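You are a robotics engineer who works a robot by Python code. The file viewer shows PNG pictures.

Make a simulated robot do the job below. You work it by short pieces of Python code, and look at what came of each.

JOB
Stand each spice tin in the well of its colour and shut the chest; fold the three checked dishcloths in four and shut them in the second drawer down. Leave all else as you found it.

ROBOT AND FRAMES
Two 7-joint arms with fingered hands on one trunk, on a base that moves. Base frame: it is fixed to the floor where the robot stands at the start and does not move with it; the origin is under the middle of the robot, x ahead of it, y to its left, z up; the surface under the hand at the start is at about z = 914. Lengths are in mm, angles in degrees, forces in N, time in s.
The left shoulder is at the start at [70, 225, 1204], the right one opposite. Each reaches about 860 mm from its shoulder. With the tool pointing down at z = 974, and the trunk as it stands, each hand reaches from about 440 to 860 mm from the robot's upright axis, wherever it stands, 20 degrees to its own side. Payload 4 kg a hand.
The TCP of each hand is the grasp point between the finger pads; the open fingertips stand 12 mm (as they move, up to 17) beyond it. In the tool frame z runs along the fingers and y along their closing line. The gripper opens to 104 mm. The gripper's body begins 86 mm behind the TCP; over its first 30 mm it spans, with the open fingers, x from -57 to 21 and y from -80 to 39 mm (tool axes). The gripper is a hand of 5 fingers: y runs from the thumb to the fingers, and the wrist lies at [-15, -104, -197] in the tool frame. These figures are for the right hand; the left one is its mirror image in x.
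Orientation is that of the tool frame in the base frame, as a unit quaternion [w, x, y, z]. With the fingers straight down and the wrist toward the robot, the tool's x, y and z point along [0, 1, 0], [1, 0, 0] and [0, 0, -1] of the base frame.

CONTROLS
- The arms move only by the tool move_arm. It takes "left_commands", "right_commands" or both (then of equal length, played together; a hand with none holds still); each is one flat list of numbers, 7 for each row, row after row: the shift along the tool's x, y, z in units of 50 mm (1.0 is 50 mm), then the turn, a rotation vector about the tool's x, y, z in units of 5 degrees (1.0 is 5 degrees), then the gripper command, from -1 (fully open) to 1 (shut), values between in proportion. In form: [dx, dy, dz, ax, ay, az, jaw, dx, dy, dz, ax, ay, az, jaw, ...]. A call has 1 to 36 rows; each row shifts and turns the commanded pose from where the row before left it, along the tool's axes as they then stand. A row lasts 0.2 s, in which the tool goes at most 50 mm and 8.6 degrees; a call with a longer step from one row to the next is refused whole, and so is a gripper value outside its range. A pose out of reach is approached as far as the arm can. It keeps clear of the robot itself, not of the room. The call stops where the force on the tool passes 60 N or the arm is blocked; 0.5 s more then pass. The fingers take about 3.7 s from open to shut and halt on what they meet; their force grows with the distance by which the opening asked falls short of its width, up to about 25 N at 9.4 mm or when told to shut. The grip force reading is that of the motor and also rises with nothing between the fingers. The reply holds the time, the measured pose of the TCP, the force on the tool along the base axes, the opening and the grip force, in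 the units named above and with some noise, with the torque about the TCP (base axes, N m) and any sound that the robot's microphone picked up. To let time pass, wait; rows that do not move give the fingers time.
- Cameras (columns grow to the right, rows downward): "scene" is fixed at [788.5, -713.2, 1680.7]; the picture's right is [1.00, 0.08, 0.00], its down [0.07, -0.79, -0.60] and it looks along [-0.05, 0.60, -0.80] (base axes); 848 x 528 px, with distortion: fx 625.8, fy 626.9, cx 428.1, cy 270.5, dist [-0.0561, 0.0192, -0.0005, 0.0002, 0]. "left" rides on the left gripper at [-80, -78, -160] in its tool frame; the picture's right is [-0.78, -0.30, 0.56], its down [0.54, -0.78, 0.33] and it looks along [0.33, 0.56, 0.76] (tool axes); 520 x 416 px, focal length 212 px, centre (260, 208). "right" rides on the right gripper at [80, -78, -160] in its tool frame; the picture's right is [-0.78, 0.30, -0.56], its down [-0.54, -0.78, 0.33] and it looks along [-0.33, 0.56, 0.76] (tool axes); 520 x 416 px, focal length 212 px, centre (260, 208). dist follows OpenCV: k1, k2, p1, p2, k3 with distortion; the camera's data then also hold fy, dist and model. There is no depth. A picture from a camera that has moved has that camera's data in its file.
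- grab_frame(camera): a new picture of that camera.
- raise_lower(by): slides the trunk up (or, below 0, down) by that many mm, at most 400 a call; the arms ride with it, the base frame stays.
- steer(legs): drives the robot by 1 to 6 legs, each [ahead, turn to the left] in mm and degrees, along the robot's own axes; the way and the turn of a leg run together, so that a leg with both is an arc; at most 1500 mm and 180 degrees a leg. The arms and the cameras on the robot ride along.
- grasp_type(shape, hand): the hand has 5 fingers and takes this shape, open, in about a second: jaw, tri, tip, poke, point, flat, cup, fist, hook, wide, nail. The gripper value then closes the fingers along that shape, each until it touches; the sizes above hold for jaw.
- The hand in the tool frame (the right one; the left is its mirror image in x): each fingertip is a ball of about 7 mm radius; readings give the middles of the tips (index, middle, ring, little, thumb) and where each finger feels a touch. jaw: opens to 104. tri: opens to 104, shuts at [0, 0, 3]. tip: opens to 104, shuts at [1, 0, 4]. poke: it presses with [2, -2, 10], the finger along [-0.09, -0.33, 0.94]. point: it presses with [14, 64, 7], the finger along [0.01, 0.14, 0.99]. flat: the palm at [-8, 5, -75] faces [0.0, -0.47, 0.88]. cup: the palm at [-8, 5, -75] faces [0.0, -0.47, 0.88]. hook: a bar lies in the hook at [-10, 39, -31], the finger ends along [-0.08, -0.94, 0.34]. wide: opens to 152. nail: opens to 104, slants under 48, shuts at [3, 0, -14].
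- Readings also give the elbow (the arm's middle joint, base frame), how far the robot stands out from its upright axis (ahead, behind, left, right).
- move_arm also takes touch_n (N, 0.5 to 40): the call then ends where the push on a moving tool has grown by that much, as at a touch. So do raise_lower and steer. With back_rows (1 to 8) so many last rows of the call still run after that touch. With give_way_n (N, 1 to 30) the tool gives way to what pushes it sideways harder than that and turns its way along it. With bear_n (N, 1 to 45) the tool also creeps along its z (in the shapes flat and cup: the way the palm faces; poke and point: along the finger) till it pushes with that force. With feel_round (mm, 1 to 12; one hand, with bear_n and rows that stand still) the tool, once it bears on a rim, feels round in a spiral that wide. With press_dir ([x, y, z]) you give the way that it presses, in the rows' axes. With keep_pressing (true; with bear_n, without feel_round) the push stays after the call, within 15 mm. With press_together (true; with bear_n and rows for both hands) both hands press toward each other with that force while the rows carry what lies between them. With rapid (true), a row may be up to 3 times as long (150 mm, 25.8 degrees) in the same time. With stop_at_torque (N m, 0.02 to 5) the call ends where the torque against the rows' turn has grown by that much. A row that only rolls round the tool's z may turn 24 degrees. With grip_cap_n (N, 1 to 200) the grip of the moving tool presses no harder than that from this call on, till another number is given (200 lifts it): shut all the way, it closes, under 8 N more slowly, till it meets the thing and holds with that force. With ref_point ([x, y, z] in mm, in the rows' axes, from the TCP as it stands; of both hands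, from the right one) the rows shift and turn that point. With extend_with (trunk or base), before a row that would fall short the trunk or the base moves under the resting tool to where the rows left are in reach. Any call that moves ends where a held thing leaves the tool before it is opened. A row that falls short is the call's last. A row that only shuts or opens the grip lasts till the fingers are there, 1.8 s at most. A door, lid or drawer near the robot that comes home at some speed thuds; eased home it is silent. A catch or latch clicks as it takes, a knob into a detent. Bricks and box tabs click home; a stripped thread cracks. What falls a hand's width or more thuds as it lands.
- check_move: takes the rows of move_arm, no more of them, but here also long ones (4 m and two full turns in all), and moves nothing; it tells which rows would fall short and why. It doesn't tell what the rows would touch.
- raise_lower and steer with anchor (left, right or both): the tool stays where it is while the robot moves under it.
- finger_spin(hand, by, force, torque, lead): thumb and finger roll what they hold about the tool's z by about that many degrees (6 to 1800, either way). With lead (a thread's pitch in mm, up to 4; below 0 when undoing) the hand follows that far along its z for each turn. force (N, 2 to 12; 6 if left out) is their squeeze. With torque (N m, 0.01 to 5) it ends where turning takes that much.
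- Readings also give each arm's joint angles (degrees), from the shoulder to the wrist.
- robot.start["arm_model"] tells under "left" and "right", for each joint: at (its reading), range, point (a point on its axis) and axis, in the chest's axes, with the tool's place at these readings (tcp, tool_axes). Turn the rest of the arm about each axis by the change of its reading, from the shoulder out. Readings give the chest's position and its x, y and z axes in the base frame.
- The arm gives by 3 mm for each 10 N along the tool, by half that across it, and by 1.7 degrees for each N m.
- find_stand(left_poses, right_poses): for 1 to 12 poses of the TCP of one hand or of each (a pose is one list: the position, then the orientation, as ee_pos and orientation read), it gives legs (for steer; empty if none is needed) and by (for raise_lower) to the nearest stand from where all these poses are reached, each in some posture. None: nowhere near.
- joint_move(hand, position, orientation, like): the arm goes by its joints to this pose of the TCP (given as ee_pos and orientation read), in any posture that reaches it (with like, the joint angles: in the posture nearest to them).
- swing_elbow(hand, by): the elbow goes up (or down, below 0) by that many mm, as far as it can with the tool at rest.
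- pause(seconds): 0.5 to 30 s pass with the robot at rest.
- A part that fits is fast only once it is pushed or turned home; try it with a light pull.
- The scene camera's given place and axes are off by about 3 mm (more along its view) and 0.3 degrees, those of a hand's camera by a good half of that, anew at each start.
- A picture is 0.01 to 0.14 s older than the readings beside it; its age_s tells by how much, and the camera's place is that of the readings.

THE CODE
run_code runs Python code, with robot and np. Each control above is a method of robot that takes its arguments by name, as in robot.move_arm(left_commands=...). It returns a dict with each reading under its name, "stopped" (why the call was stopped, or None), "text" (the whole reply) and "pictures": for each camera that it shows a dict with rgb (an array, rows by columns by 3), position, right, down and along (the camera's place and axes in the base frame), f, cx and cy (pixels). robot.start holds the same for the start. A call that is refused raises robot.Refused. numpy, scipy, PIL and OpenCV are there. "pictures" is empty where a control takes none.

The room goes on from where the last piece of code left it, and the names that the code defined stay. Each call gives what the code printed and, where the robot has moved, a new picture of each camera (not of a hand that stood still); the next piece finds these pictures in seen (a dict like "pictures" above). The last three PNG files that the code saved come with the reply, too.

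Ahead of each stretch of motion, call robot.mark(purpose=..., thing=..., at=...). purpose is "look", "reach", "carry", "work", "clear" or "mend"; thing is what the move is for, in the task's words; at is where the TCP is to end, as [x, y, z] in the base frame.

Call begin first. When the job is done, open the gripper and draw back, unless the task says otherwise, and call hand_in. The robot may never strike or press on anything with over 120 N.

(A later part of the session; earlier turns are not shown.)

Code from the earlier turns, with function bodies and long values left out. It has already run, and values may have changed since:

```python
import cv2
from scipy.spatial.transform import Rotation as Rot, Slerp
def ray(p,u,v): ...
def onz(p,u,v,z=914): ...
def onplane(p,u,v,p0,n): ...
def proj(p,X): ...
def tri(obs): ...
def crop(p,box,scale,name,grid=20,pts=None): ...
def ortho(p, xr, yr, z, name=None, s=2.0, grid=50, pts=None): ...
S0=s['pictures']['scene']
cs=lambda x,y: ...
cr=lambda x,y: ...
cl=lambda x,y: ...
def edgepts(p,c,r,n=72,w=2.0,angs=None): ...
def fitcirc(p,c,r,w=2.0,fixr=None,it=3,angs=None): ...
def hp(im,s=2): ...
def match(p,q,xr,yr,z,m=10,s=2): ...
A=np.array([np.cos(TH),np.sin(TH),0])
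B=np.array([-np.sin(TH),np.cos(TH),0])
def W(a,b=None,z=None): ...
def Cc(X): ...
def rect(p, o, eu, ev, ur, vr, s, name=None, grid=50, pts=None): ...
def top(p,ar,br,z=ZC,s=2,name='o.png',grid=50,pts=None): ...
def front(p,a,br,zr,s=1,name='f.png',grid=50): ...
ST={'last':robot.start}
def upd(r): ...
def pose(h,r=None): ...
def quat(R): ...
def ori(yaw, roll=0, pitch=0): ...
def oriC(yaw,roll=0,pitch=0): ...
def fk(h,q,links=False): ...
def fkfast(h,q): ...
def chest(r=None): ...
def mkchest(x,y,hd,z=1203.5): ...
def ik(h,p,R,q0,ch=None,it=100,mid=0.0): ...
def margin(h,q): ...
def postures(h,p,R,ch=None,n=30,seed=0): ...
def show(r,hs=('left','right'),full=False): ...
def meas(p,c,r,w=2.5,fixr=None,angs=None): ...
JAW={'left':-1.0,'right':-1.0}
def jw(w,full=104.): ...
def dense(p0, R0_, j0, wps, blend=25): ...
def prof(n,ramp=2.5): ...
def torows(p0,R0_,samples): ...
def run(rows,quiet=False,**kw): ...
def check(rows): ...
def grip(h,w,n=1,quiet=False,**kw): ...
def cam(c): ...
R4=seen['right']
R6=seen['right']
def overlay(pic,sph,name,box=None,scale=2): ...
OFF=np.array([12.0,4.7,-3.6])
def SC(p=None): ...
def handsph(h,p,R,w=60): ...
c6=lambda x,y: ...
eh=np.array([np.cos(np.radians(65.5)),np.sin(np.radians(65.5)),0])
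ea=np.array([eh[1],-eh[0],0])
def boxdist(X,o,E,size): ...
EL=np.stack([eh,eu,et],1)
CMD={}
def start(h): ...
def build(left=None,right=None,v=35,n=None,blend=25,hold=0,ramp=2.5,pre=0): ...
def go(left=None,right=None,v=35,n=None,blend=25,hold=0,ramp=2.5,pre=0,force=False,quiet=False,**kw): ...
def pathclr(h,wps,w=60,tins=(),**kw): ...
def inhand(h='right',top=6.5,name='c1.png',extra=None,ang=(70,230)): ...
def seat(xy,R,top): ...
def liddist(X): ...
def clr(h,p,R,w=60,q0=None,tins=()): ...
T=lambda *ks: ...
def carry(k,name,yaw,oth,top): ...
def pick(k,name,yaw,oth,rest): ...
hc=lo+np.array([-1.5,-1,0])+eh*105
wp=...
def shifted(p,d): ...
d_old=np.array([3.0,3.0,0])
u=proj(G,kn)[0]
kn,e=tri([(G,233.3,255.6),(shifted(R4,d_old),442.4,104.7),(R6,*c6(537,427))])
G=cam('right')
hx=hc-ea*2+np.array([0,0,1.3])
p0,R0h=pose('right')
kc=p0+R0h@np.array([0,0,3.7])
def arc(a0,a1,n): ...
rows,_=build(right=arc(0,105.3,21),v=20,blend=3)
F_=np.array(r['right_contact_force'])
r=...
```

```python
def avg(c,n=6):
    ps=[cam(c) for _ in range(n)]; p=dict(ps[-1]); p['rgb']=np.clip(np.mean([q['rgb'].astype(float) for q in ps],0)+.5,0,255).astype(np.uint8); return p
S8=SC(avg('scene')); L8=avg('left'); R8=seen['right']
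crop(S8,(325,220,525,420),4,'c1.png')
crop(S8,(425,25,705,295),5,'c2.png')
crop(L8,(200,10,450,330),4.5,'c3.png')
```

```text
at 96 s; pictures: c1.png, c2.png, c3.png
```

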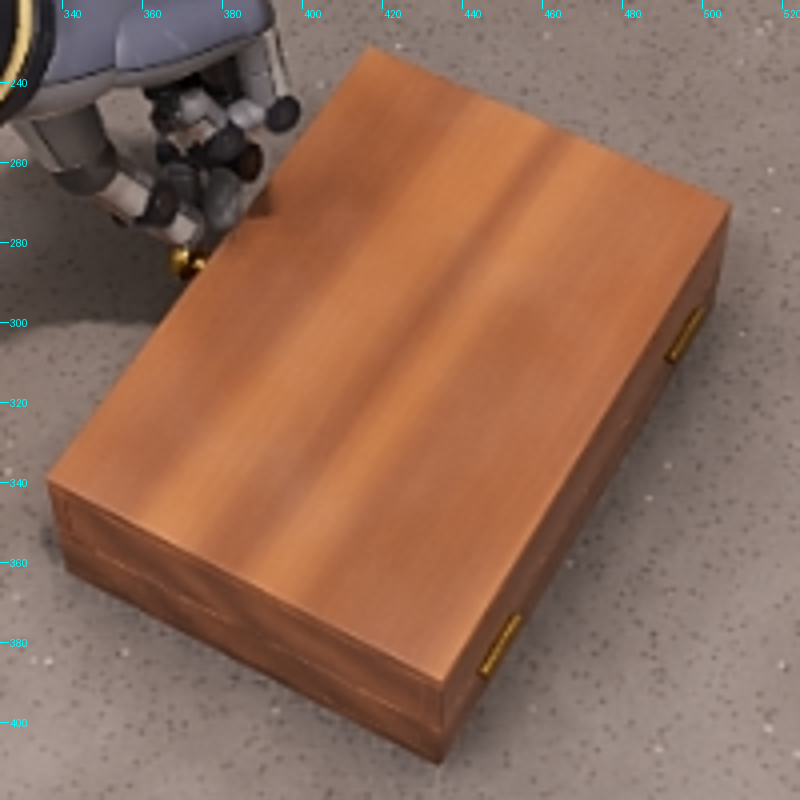

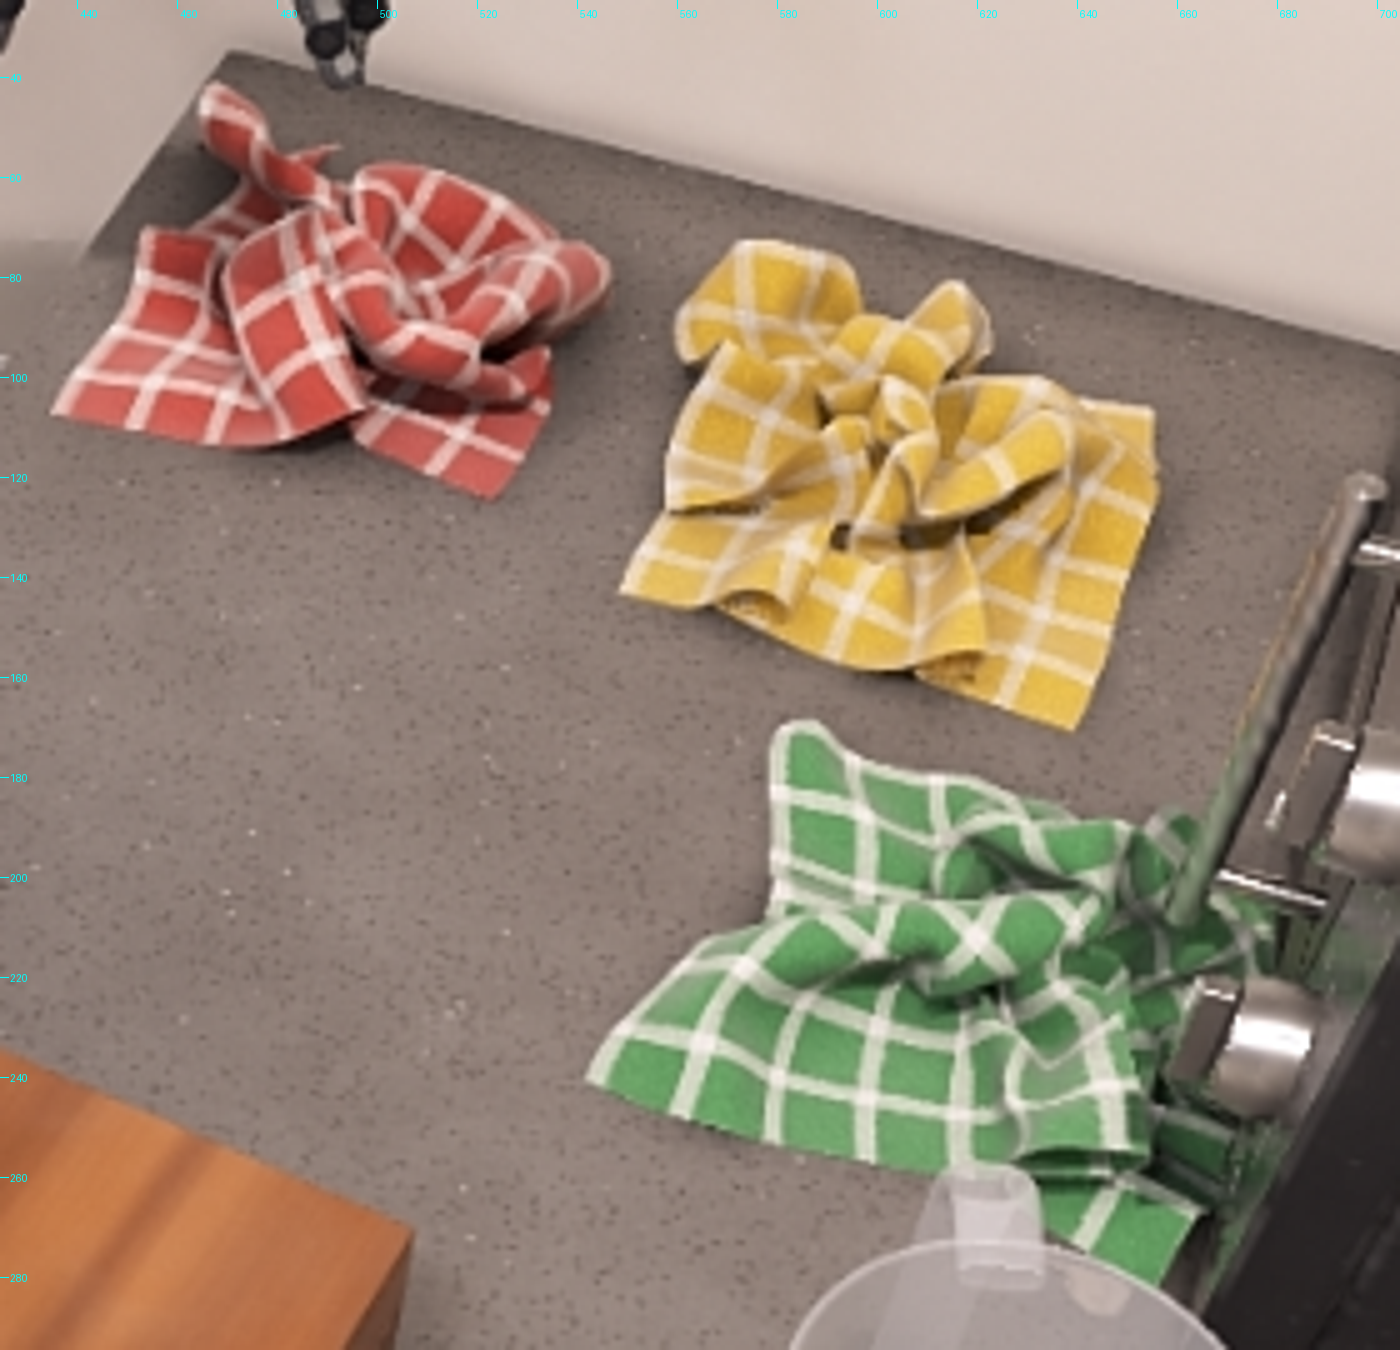

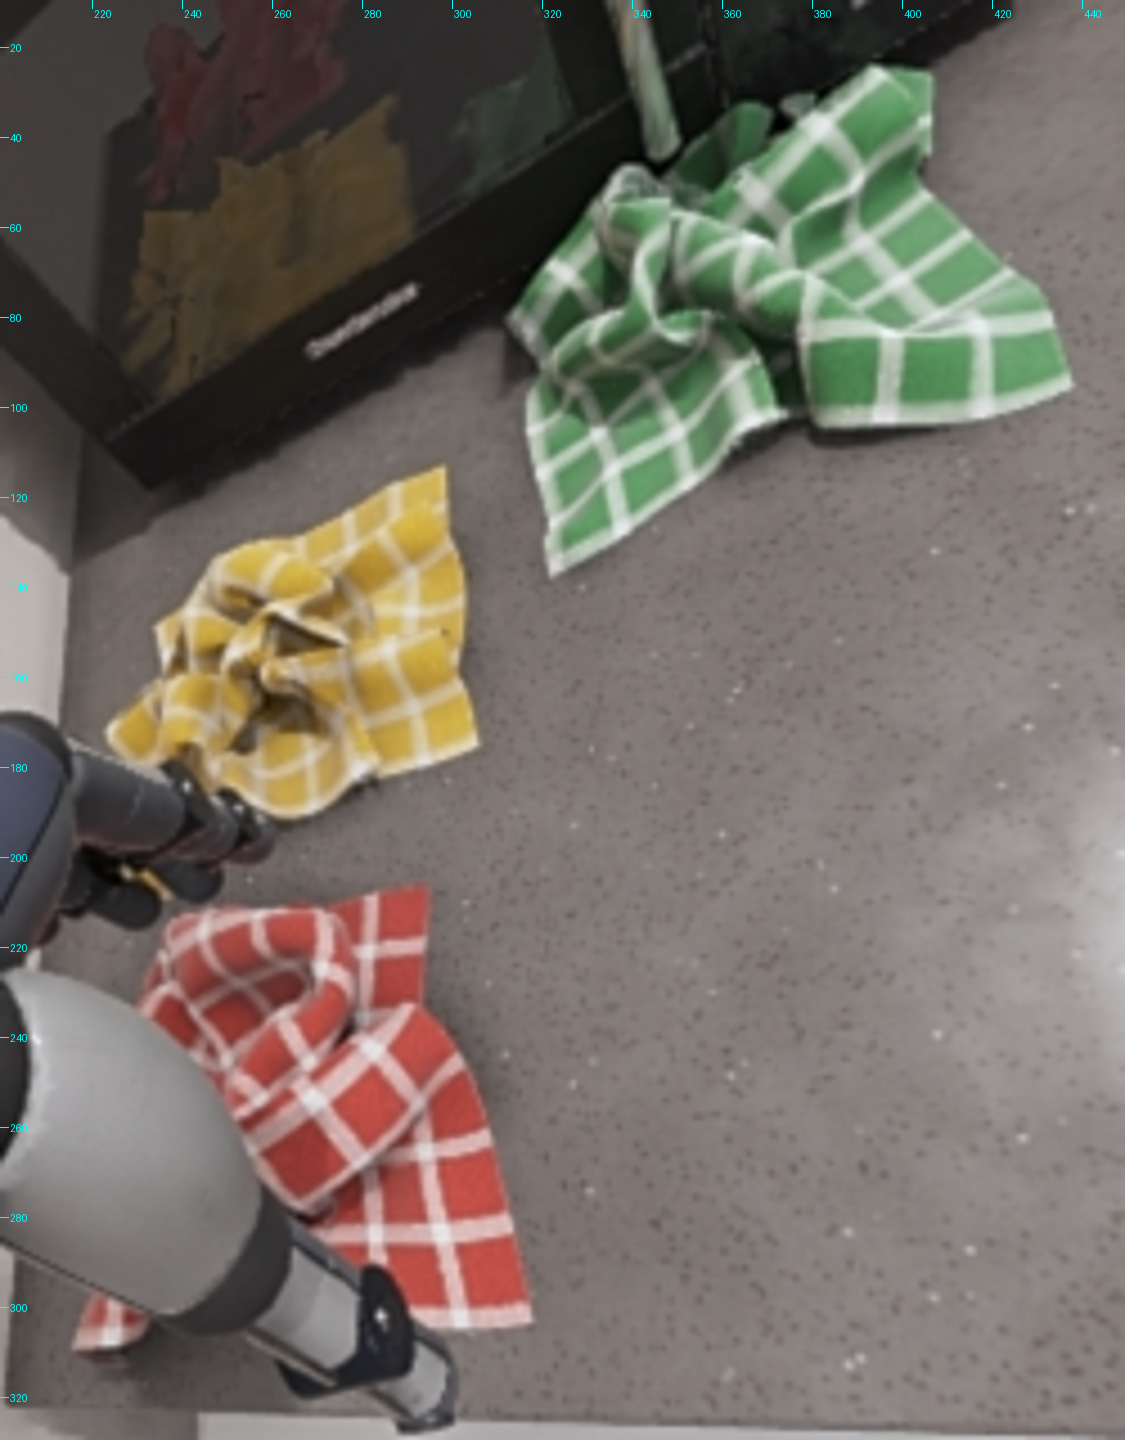

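```python
ZC=914.5
def top(p,ar,br,z=None,s=2,name='o.png',grid=50,pts=None): return rect(p,[0,0,ZC+1 if z is None else z],B,A,br,ar,s,name,grid,pts)
top(S8,(560,1130),(100,760),s=2.3,name='c1.png'); top(L8,(560,1130),(100,760),s=2.3,name='c2.png')
s2=lambda x,y:(425+x/5-.5,25+y/5-.5); l2=lambda x,y:(200+x/4.5-.5,10+y/4.5-.5)
for nm,a,b in (('gR',(586,1080),(1073,384)),('gL',(790,722),(551,577)),('gBack',(1160,1288),None),('y1',(619,594),(479,746)),('y2',(1076,731),(444,465)),('r1',(51,413),(533,1323)),('r2',(494,499),(429,884))):
    if b is None: print(nm,Cc(onz(S8,*s2(*a),ZC+2))); continue
    X,e=tri([(S8,*s2(*a)),(L8,*l2(*b))]); print(nm,Cc(X),e,Cc(onz(S8,*s2(*a),ZC+2)),Cc(onz(L8,*l2(*b),ZC+2)))
print('handle bottom',Cc(tri([(S8,*s2(1185,918)),(L8,*l2(662,152))])[0]))
```

```text
gR [894.9 243.3 916.9] [1.1, 1.1] [895.5 244.7 916.5] [894.1 242.7 916.5]
gL [910.3 426.8 915.7] [3.1, 3.1] [911.8 429.7 916.5] [906.3 424.4 916.5]
gBack [1080.1  237.1  916.5]
y1 [836.6 468.9 915.2] [1.4, 1.4] [837.4 469.1 916.5] [834.4 467.4 916.5]
y2 [1004.5  466.7  915.3] [1.0, 1.0] [1005.   466.7  916.5] [1001.9  465.4  916.5]
r1 [607.9 476.9 917.6] [1.9, 1.9] [608.7 479.6 916.5] [606.2 476.2 916.5]
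r2 [778.4 498.8 916.2] [1.8, 1.8] [779.3 500.6 916.5] [776.7 497.2 916.5]
handle bottom [1052.2  337.5  968.2]
at 96 s; pictures: c1.png, c2.png
```

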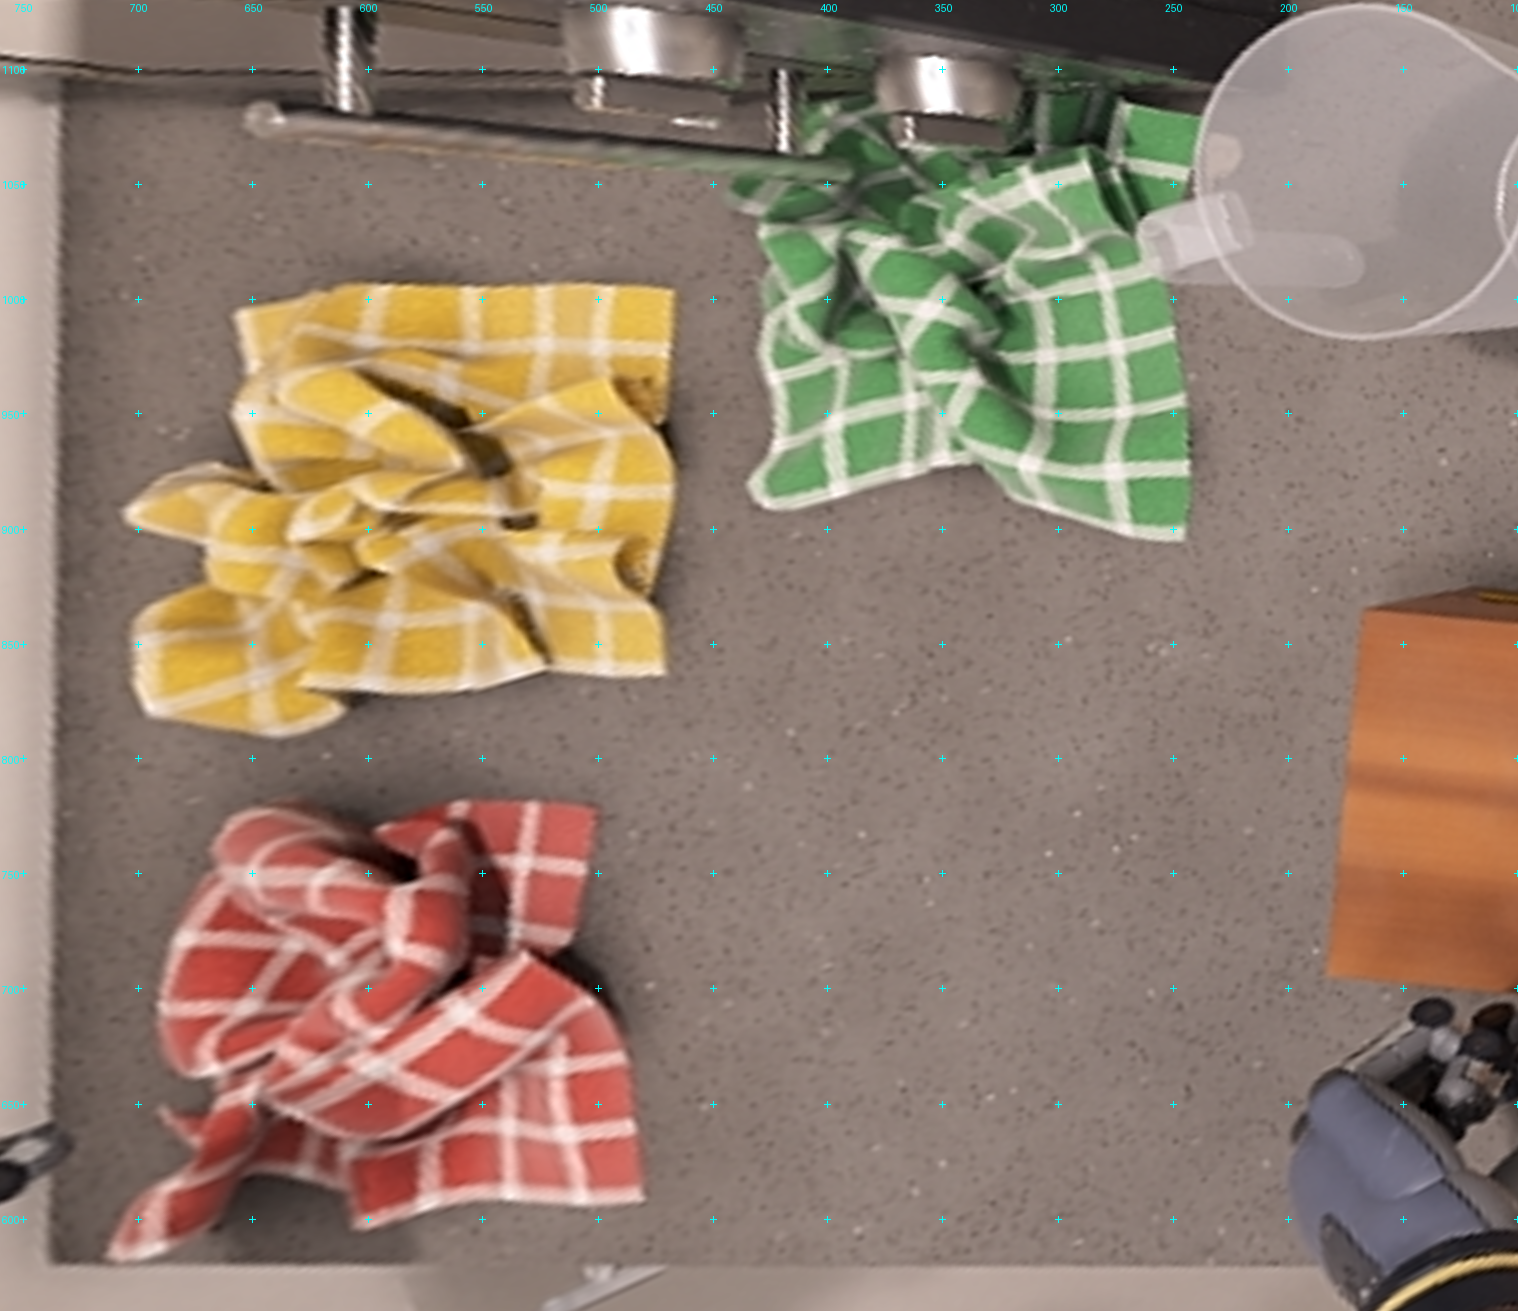

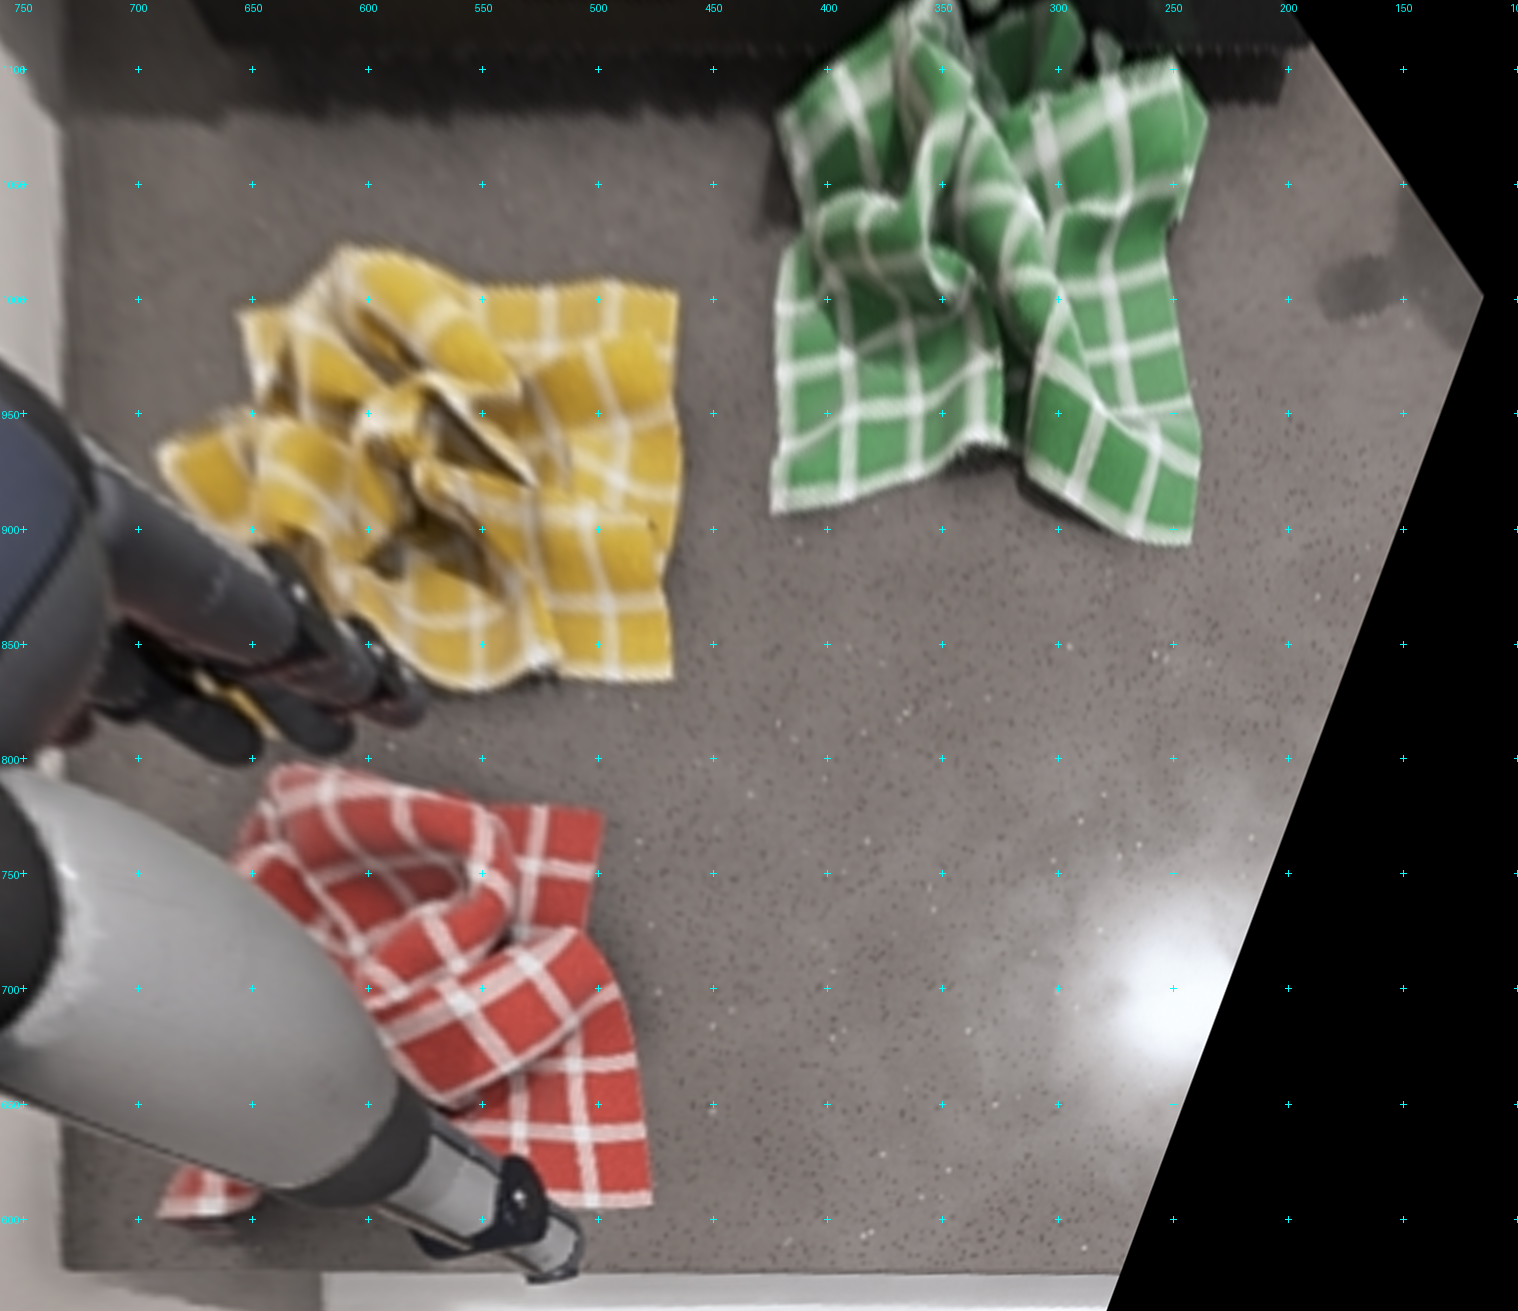

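```python
def chC(a,b,hd,z=1204): 
    X=W(a,b,0); return mkchest(X[0],X[1],hd-19,z)
print(Cc(chest()[0]))
ql=ST['last']['left_joint angles'];qr=[75,35,-78,95,60,-65,30]
tests=[('right',(928,260,925),oriC(15,10)),('left',(942,404,925),oriC(-15,-10)),('right',(630,200,1130),oriC(15,10)),('left',(630,410,1130),oriC(-15,-10)),
 ('right',(690,200,925),oriC(15,10)),('left',(690,410,925),oriC(-15,-10)),('right',(710,305,925),oriC(90)),('right',(630,500,925),oriC(45)),('left',(760,520,925),oriC(-45)),('left',(860,495,925),oriC(45))]
for st in ((248,82,9),(250,82,5)):
    print(st)
    for h,pc,R in tests:
        q,err,pts=ik(h,W(pc),R,ql if h=='left' else qr,chC(*st),it=150,mid=3)
        print('  ',h,pc,round(err,1),q.round(),round(margin(h,q)),round(np.linalg.norm(pts[5]-pts[1])),Cc(pts[3]).round())
# base and column from the start picture
for z in (200,250,300):
    print(z,[onz(S0,*uv,z).round() for uv in ((68,383),(112,387),(137,330),(250,340),(42,400),(141,296))])
```

```text
[ 210.8   73.3 1204.2]
(248, 82, 9)
   right (928, 260, 925) 0.0 [ 71.   1. -69.  55.  42. -62.  51.] 24 587 [ 660.  -68. 1102.]
   left (942, 404, 925) 0.0 [ 67.  25. -50.  48.  71. -61. -11.] 46 601 [ 544.  485. 1095.]
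   right (630, 200, 1130) 0.0 [112.  18. -86. 123.  76. -86. 106.] 21 339 [ 657. -163. 1327.]
   left (630, 410, 1130) 0.0 [ 75.  79. -49. 125.  97. -75.  26.] 19 332 [ 307.  645. 1197.]
   right (690, 200, 925) 0.0 [ 62.  20. -79. 117.  30. -90.  86.] 25 367 [ 646. -177. 1060.]
   left (690, 410, 925) 0.0 [ 46.  71. -55. 116.  72. -51.  22.] 28 372 [ 329.  633. 1126.]
   right (710, 305, 925) 0.0 [ 67.   7. -74.  83.  72. -63. -10.] 30 504 [ 658. -100. 1081.]
   right (630, 500, 925) 124.7 [ 63. -20. -76.  65.  27. -79.  55.] 3 562 [ 600.   45. 1071.]
   left (760, 520, 925) 0.0 [ 50.  59. -45.  81.  94. -68. -44.] 47 512 [ 387.  610. 1098.]
   left (860, 495, 925) 0.0 [ 66.  41. -66.  81.  36. -82.  72.] 33 514 [ 490.  553. 1106.]
(250, 82, 5)
   right (928, 260, 925) 0.0 [ 72.  -6. -70.  48.  43. -60.  48.] 17 601 [ 646.  -57. 1109.]
   left (942, 404, 925) 0.0 [ 64.  33. -50.  56.  72. -61.  -7.] 54 585 [ 545.  502. 1090.]
   right (630, 200, 1130) 0.0 [112.  14. -85. 121.  75. -85. 104.] 23 351 [ 644. -168. 1327.]
   left (630, 410, 1130) 0.0 [ 69.  88. -44. 128. 100. -73.  25.] 16 319 [ 300.  643. 1209.]
   right (690, 200, 925) 0.0 [ 63.  15. -81. 114.  31. -88.  85.] 27 381 [ 634. -178. 1061.]
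   left (690, 410, 925) 0.0 [ 42.  79. -54. 119.  73. -46.  24.] 25 358 [ 334.  637. 1152.]
   right (710, 305, 925) 0.0 [ 68.   1. -75.  79.  73. -63. -13.] 24 518 [ 644.  -97. 1083.]
   right (630, 500, 925) 194.9 [ 61. -18. -75.  67.  26. -81.  56.] 5 556 [ 599.    9. 1060.]
   left (760, 520, 925) 0.0 [ 45.  66. -43.  85.  98. -65. -44.] 50 500 [ 387.  618. 1112.]
   left (860, 495, 925) 0.0 [ 64.  48. -65.  86.  37. -83.  75.] 32 497 [ 494.  563. 1110.]
200 [array([-228.,  -50.,  200.]), array([-104.,  -50.,  200.]), array([-101.,  127.,  200.]), array([226., 124., 200.]), array([-276., -104.,  200.]), array([-131.,  241.,  200.])]
250 [array([-193.,  -72.,  250.]), array([-74., -72., 250.]), array([-71.,  99., 250.]), array([245.,  96., 250.]), array([-240., -125.,  250.]), array([-100.,  209.,  250.])]
300 [array([-159.,  -95.,  300.]), array([-44., -95., 300.]), array([-41.,  70., 300.]), array([264.,  67., 300.]), array([-204., -145.,  300.]), array([-69., 176., 300.])]
at 96 s; pictures: none, as the robot has not moved
```

```python
robot.mark(purpose='clear',thing='chest lid',at=list(map(float,W(690,90,1060))))
CMD.clear(); JAW['right']=1.0
r=go(right=[(W(695,35,1030),None,jw(40)),(W(690,110,1065),oriC(40),None)],v=35,quiet=True,grip_cap_n=20)
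robot.mark(purpose='reach',thing='green dishcloth',at=list(map(float,W(928,260,925))))
for h in ('right','left'):
    r=upd(robot.grasp_type(shape='tip',hand=h)); JAW[h]=-1.0
print(r['right_fingertips'],r['left_fingertips'],r['right_grip_width'],r['left_grip_width'])
r=show(robot.steer(legs=[[38,-9]])); print(r['robot x, y, heading'],Cc(r['chest position']))
```

```text
[[1.0, 54.5, 3.5], [-9.3, -3.1, -47.5], [-25.7, -7.3, -55.3], [-35.9, -8.9, -60.7], [0.1, -59.3, 2.5]] [[0.3, 57.9, 1.2], [10.0, -3.5, -46.2], [24.3, -6.9, -53.5], [35.6, -9.3, -55.6], [-0.1, -58.7, 2.5]] 94.0 97.8
t 102.6 stopped: None
 left: xyz[ 831.3  123.3 1099.4] C[ 745.9  387.2 1099.4] w=97.8 gf=0.0 F=[-0.8, -0.2, -0.5] T=[0.01, -0.19, -0.09] q=[ 82.  52. -62. 115.  62. -92.  56.] elbC=[ 447.  600. 1183.]
 right: xyz[ 702.3 -196.1 1064.3] C[ 727.9   43.2 1064.3] w=94.0 gf=0.0 F=[-0.6, 0.0, -2.6] T=[0.04, -0.32, -0.08] q=[ 78.  48. -64. 129.  64. -87.  54.] elbC=[ 623. -316. 1164.]
[262.0, 0.5, -9.3] [ 249.5   82.7 1204.7]
at 103 s; pictures: scene, right, left
```

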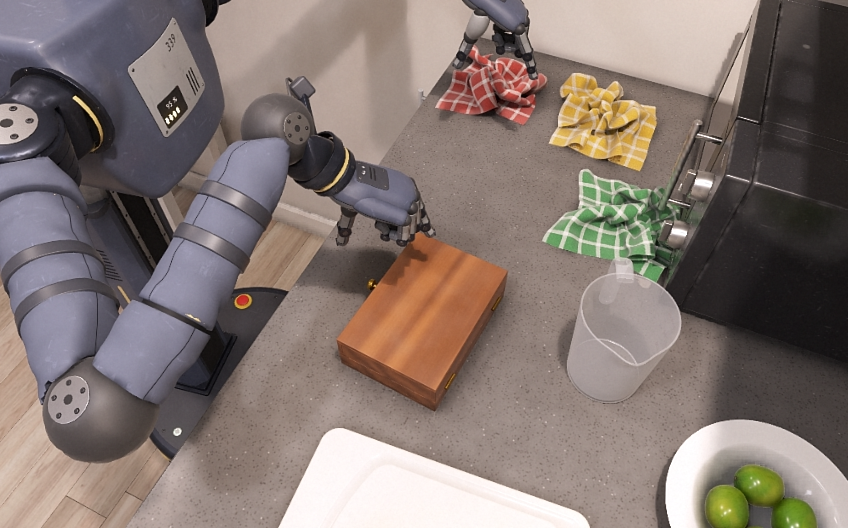

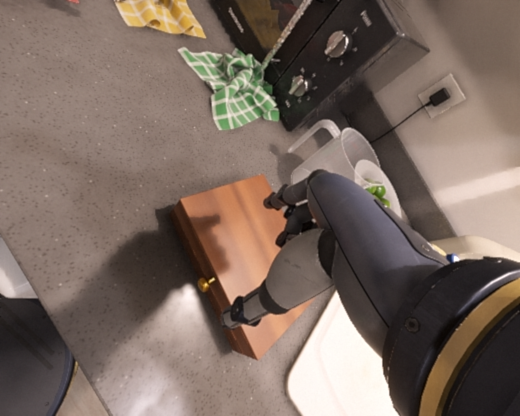

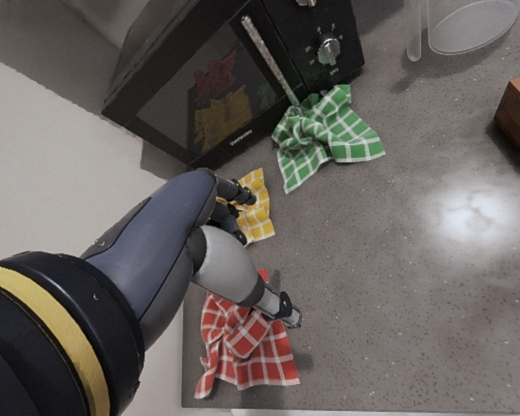

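```python
SCT={'d':OFF.copy(),'yaw':0.0}
PIV=W(780,350,0)
def SC(p=None):
    p=dict(p or cam('scene')); Rz=Rot.from_euler('z',SCT['yaw'],degrees=True).as_matrix()
    p['position']=Rz@(np.array(p['position'])-PIV)+PIV+SCT['d']
    for k in ('right','down','along'): p[k]=Rz@np.array(p[k])
    return p
def matchC(p,q,ar,br,z=None,m=12,s=2):
    a=hp(top(p,ar,br,z or ZC,s,None)); b=hp(top(q,(ar[0]-m,ar[1]+m),(br[0]-m,br[1]+m),z or ZC,s,None))
    r=cv2.matchTemplate(b.astype(np.float32),a.astype(np.float32),cv2.TM_CCOEFF_NORMED)
    i,j=np.unravel_index(r.argmax(),r.shape)
    return np.array([-(i/s-m),-(j/s-m)]),round(float(r.max()),2)
Sraw=avg('scene'); S9=SC(Sraw); L9=avg('left'); R9=avg('right')
for ar,br in (((780,880),(220,320)),((780,880),(340,440)),((620,720),(340,440)),((680,780),(260,360)),((890,980),(130,220))):
    print(ar,br,matchC(S9,L9,ar,br),matchC(S9,R9,ar,br))
```

```text
(780, 880) (220, 320) (array([-1.5, -3. ]), 0.81) (array([-0.5, -1. ]), 0.83)
(780, 880) (340, 440) (array([-1.5, -3. ]), 0.88) (array([-0.5, -0.5]), 0.8)
(620, 720) (340, 440) (array([-1., -4.]), 0.86) (array([-1. , -2.5]), 0.13)
(680, 780) (260, 360) (array([-1.5, -3.5]), 0.82) (array([-1., -2.]), 0.88)
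(890, 980) (130, 220) (array([-1.5, -2.5]), 0.89) (array([ 0.5, -0. ]), 0.69)
at 116 s; pictures: none, as the robot has not moved
```

```python
SCT['d']=OFF+W(-1,-2,0); S9=SC(Sraw)
print('jug handle',Cc(tri([(S9,622,259.5),(R9,329,121)])[0]),Cc(tri([(L9,416,59),(R9,291,150)])[0]))
def gap(pl,Rl,pr,Rr,w=36):
    a,ra=handsph('left',pl,Rl,w);b,rb=handsph('right',pr,Rr,w)
    return float((np.linalg.norm(a[:,None]-b[None],axis=2)-ra[:,None]-rb[None]).min())
RR=oriC(15,10);RL=oriC(-15,-10)
pr=W(927,259,965);pl=W(941,403,965)
X,r_=handsph('right',pr-[0,0,40],RR,36); Xc=Cc(X); print('gap',gap(pl,RL,pr,RR),'max a',(Xc[:,0]+r_).max(),'to jug handle',(np.hypot(Xc[:,0]-1010,Xc[:,1]-170)-r_-12).min())
wl=[(W(900,402,1030),RL,jw(36)),(pl,None,None)]; wr=[(W(850,215,1040),RR,jw(36)),(pr,None,None)]
rows,sam=build(wl,wr,v=24,blend=40); print(min(gap(a[0],a[1],b[0],b[1]) for a,b in zip(sam['left'],sam['right'])),len(sam['left']))
r=go(wl,wr,v=24,blend=40)
print(r['right_fingertips'],r['left_fingertips'])
def tipsW(h,r=None):
    r=r or ST['last']; p,R=pose(h,r); return np.array(r[h+'_fingertips'])@R.T+p
GL=cam('left');GR=cam('right')
pts=np.r_[Cc(tipsW('left')[[0,4]]),Cc(tipsW('right')[[0,4]])]; print(pts)
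top(GL,(850,1030),(300,480),s=4,name='c1.png',grid=20,pts=pts); top(GR,(850,1030),(190,370),s=4,name='c2.png',grid=20,pts=pts)
```

```text
jug handle [1015.1  141.8 1051.2] [1006.8  146.2  952.8]
gap 41.972785771227336 max a 981.2675299433511 to jug handle 41.329741372640356
41.97278577122732 16
t 122.3 stopped: None
 left: xyz[1020.6   75.2  965.7] C[940.5 403.4 965.7] w=36.5 gf=0.1 F=[-1.1, 1.3, 1.0] T=[-0.16, -0.1, 0.0] q=[ 74.  27. -61.  50.  79. -61.  -7.] elbC=[ 543.  500. 1130.]
 right: xyz[960.  -55.8 966.1] C[925.9 259.8 966.1] w=35.2 gf=0.0 F=[-1.2, -1.2, -1.8] T=[0.28, -0.32, 0.0] q=[ 75.   5. -72.  60.  47. -65.  53.] elbC=[ 674.  -77. 1128.]
  | left joints allow a turn about the tool's z of: [20.0, -90.0]
  | right joints allow a turn about the tool's z of: [50.0, -70.0]
[[0.0, 24.7, 3.7], [-8.2, -4.0, -47.2], [-24.9, -7.2, -55.1], [-37.4, -8.0, -60.9], [0.1, -26.6, 3.0]] [[0.3, 25.7, 4.0], [9.0, -3.9, -47.2], [24.4, -7.2, -55.3], [36.9, -8.1, -61.3], [0.0, -26.2, 2.5]]
[[965.3 396.4 961.8]
 [915.1 409.7 963.2]
 [949.6 266.8 962.5]
 [900.  253.5 963.1]]
at 122 s; pictures: scene, right, left, c1.png, c2.png
```

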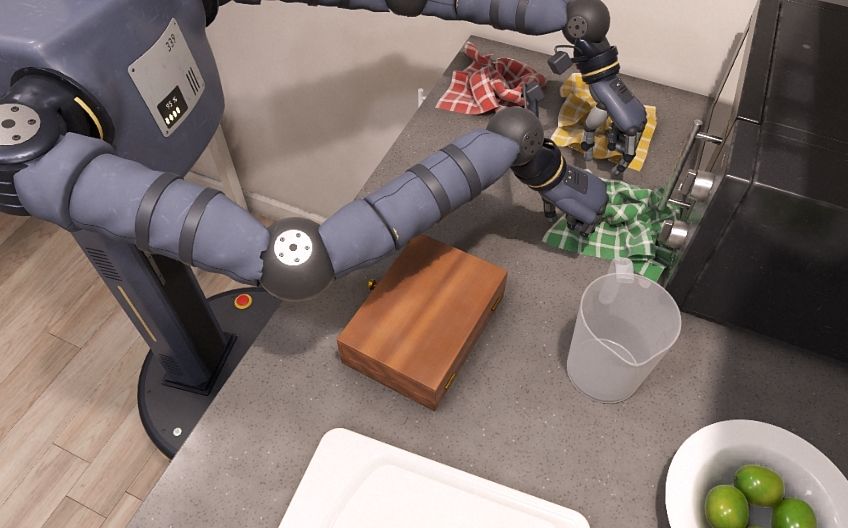

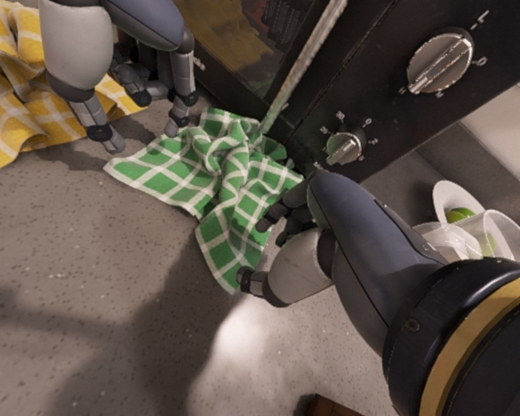

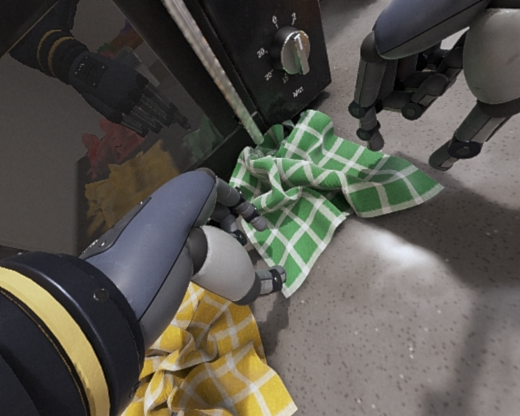

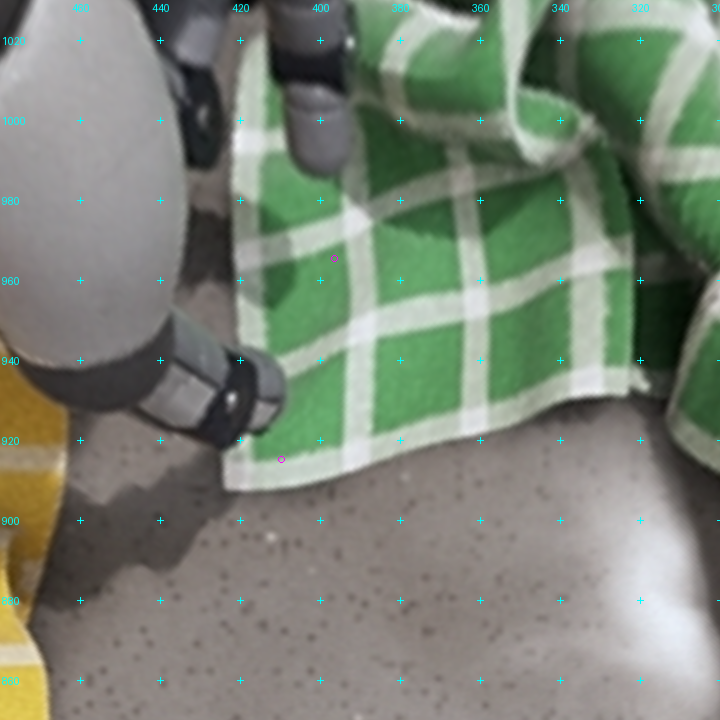

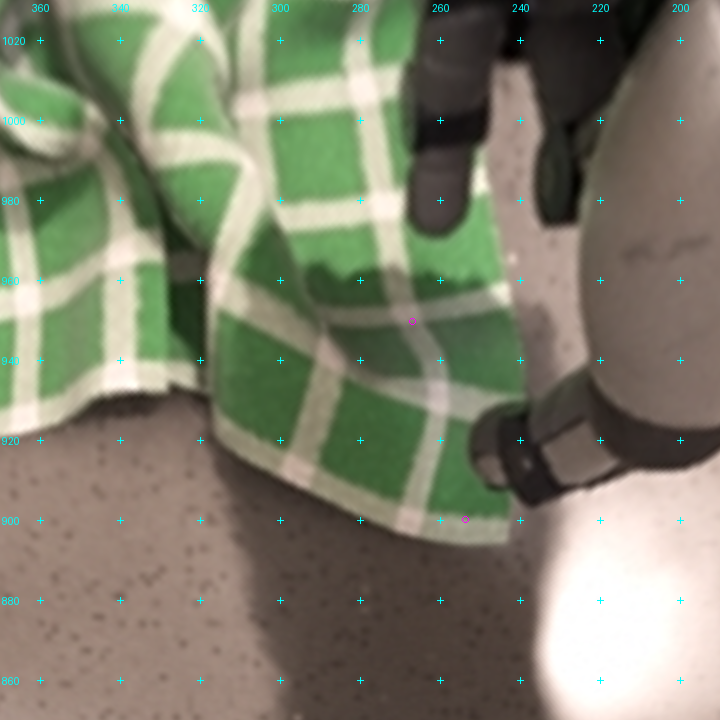

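```python
def pinch(hs,w0,N=7,cap=20,step=4,wait=4):
    ws=[w0]*wait+list(np.arange(w0-step,11.9,-step))
    rows=[]
    for w_ in ws: rows+=[0,0,0,0,0,0,jw(w_)]
    rows+=[0,0,0,0,0,0,1.0]*3
    for h in hs: CMD.pop(h,None)
    return run({h:rows for h in hs},bear_n=N,grip_cap_n=cap)
r=go([(W(942.5,404.5,931),RL,None)],[(W(929,257.5,931),RR,None)],v=12,quiet=True)
robot.mark(purpose='work',thing='green dishcloth',at=list(map(float,W(929,257.5,926))))
r=pinch(['left','right'],36)
print(r['right_fingertips'],r['left_fingertips'])
GL=cam('left');GR=cam('right')
crop(GL,(200,170,340,320),5,'c1.png');crop(GR,(180,170,320,320),5,'c2.png')
```

```text
t 128.8 stopped: None
 left: xyz[1021.1   73.7  924.8] C[941.5 402.1 924.8] w=9.5 gf=19.9 F=[-2.0, 2.7, 7.1] T=[-0.42, -0.32, -0.1] q=[ 70.  25. -60.  46.  79. -57. -11.] elbC=[ 543.  490. 1111.]
 right: xyz[961.3 -56.4 924.6] C[927.3 259.6 924.6] w=11.0 gf=19.9 F=[-1.3, -1.3, 7.3] T=[0.26, -0.19, 0.02] q=[ 72.   4. -72.  57.  44. -61.  53.] elbC=[ 667.  -74. 1106.]
  | left_mean force: [-2.44, 2.27, 5.81]
  | right_mean force: [-0.93, -0.7, 5.78]
  | left joints allow a turn about the tool's z of: [20.0, -90.0]
  | right joints allow a turn about the tool's z of: [50.0, -60.0]
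[[1.7, 7.8, 2.2], [-7.7, -2.8, -58.0], [-25.1, -4.7, -65.5], [-36.5, -6.7, -69.3], [2.0, -7.1, 0.8]] [[-2.4, 7.7, 3.5], [8.1, -1.9, -58.3], [24.8, -3.9, -65.1], [37.0, -7.0, -69.8], [-1.9, -5.3, 0.9]]
at 129 s; pictures: scene, right, left, c1.png, c2.png
```

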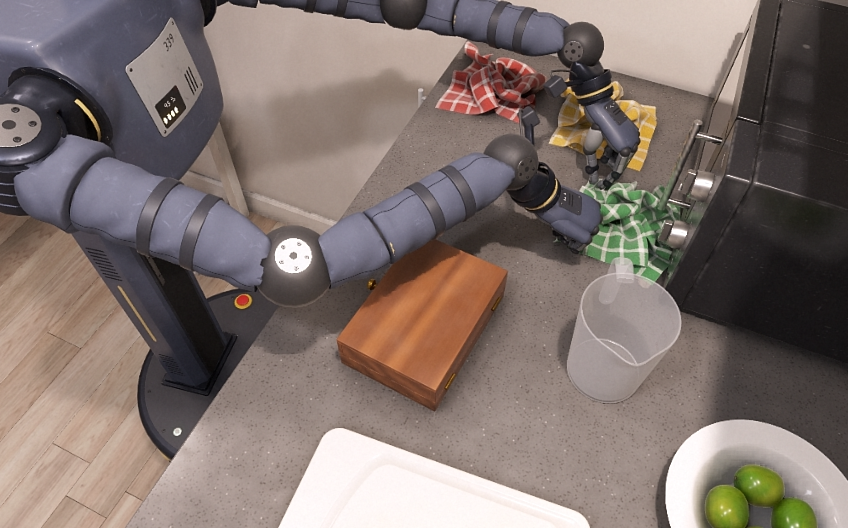

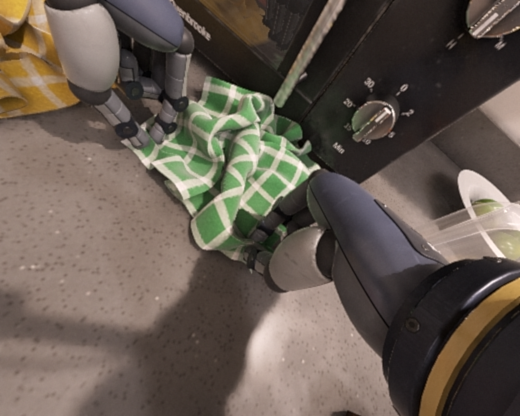

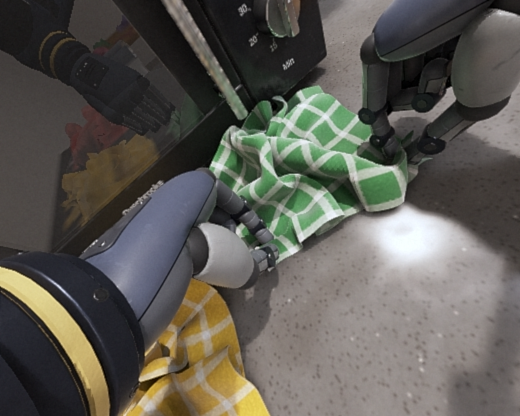

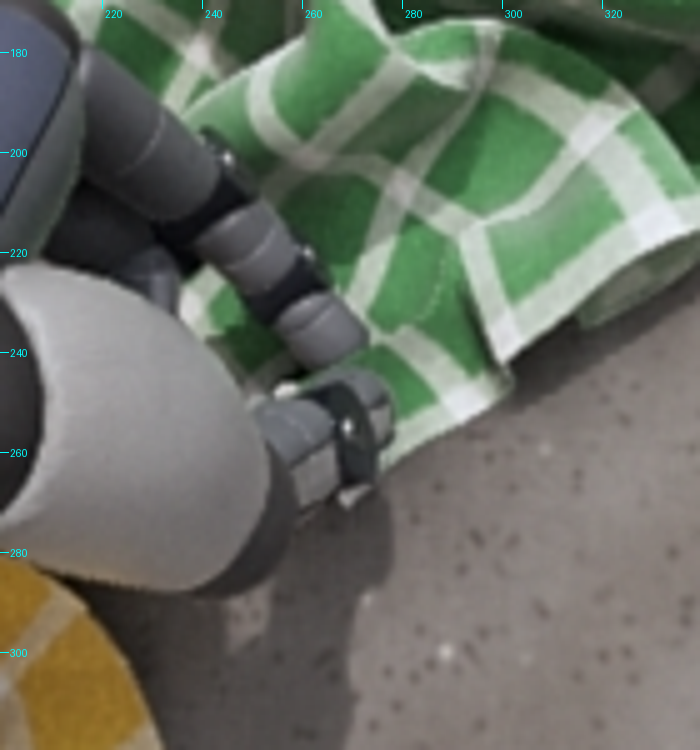

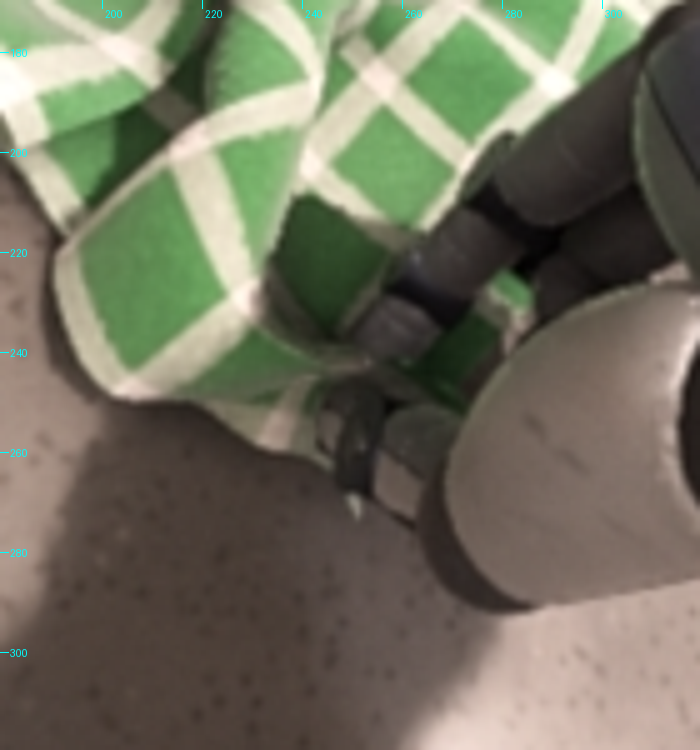

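```python
robot.mark(purpose='work',thing='green dishcloth',at=list(map(float,W(720,212,1110))))
wl=[(W(930,402,965),RL,None),(W(800,398,1080),None,None),(W(720,396,1115),None,None)]
wr=[(W(917,257,965),RR,None),(W(795,220,1080),None,None),(W(720,212,1115),None,None)]
r=go(wl,wr,v=26,blend=40)
print(r['right_fingertips'],r['left_fingertips'])
```

```text
t 132.3 stopped: None
 left: xyz[ 811.8  139.7 1109.3] C[ 722.1  396.4 1109.3] w=7.8 gf=20.3 F=[-0.5, 0.7, 0.3] T=[-0.08, -0.11, -0.16] q=[ 74.  60. -52. 110.  85. -78.  25.] elbC=[ 400.  622. 1169.]
 right: xyz[ 752.4  -33.9 1110.4] C[ 722.4  212.9 1110.4] w=7.0 gf=8.9 F=[-0.9, -0.1, -1.2] T=[0.21, -0.1, -0.26] q=[  82.   15.  -64.  110.   54. -102.   80.] elbC=[ 684. -136. 1170.]
  | left joints allow a turn about the tool's z of: [170.0, -170.0]
  | right joints allow a turn about the tool's z of: [130.0, -220.0]
[[1.7, 7.1, 3.1], [-8.2, -2.6, -59.6], [-25.3, -4.3, -66.3], [-37.3, -5.3, -70.8], [0.8, -6.2, 1.9]] [[-0.5, 9.5, 1.9], [8.1, -1.9, -58.3], [24.8, -3.9, -65.1], [37.0, -7.0, -69.8], [-0.2, -6.7, 1.2]]
at 133 s; pictures: scene, right, left
```

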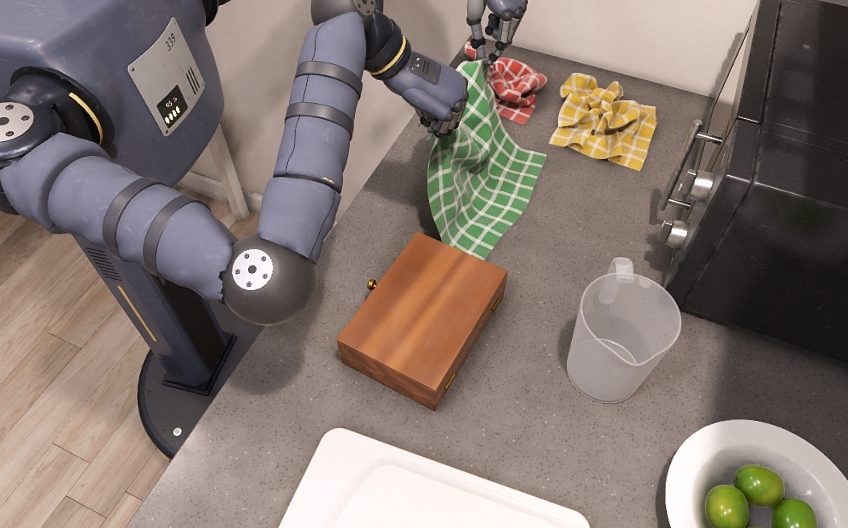

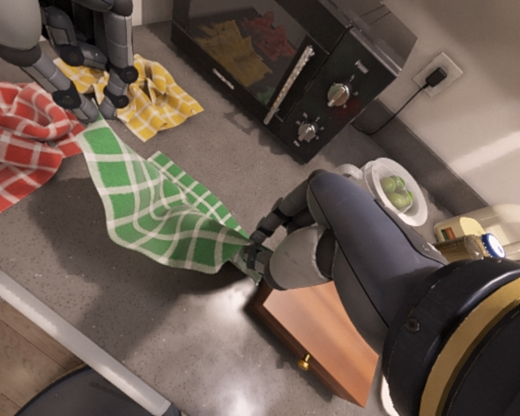

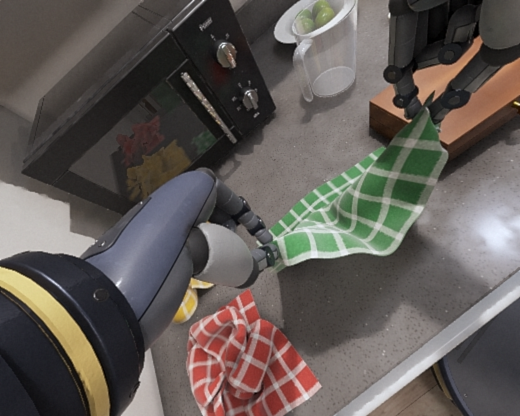

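```python
S10=SC(seen['scene']);GL=seen['left'];GR=seen['right']
crop(S10,(400,30,570,280),5,'c1.png');crop(GL,(240,80,470,290),5,'c2.png');crop(GR,(60,90,290,300),5,'c3.png')
print(Cc(onz(S10,546,154,916)),Cc(onz(S10,484,259,916)))
```

```text
[840.9 438.7 916. ] [823.9 171.2 916. ]
at 133 s; pictures: c1.png, c2.png, c3.png
```

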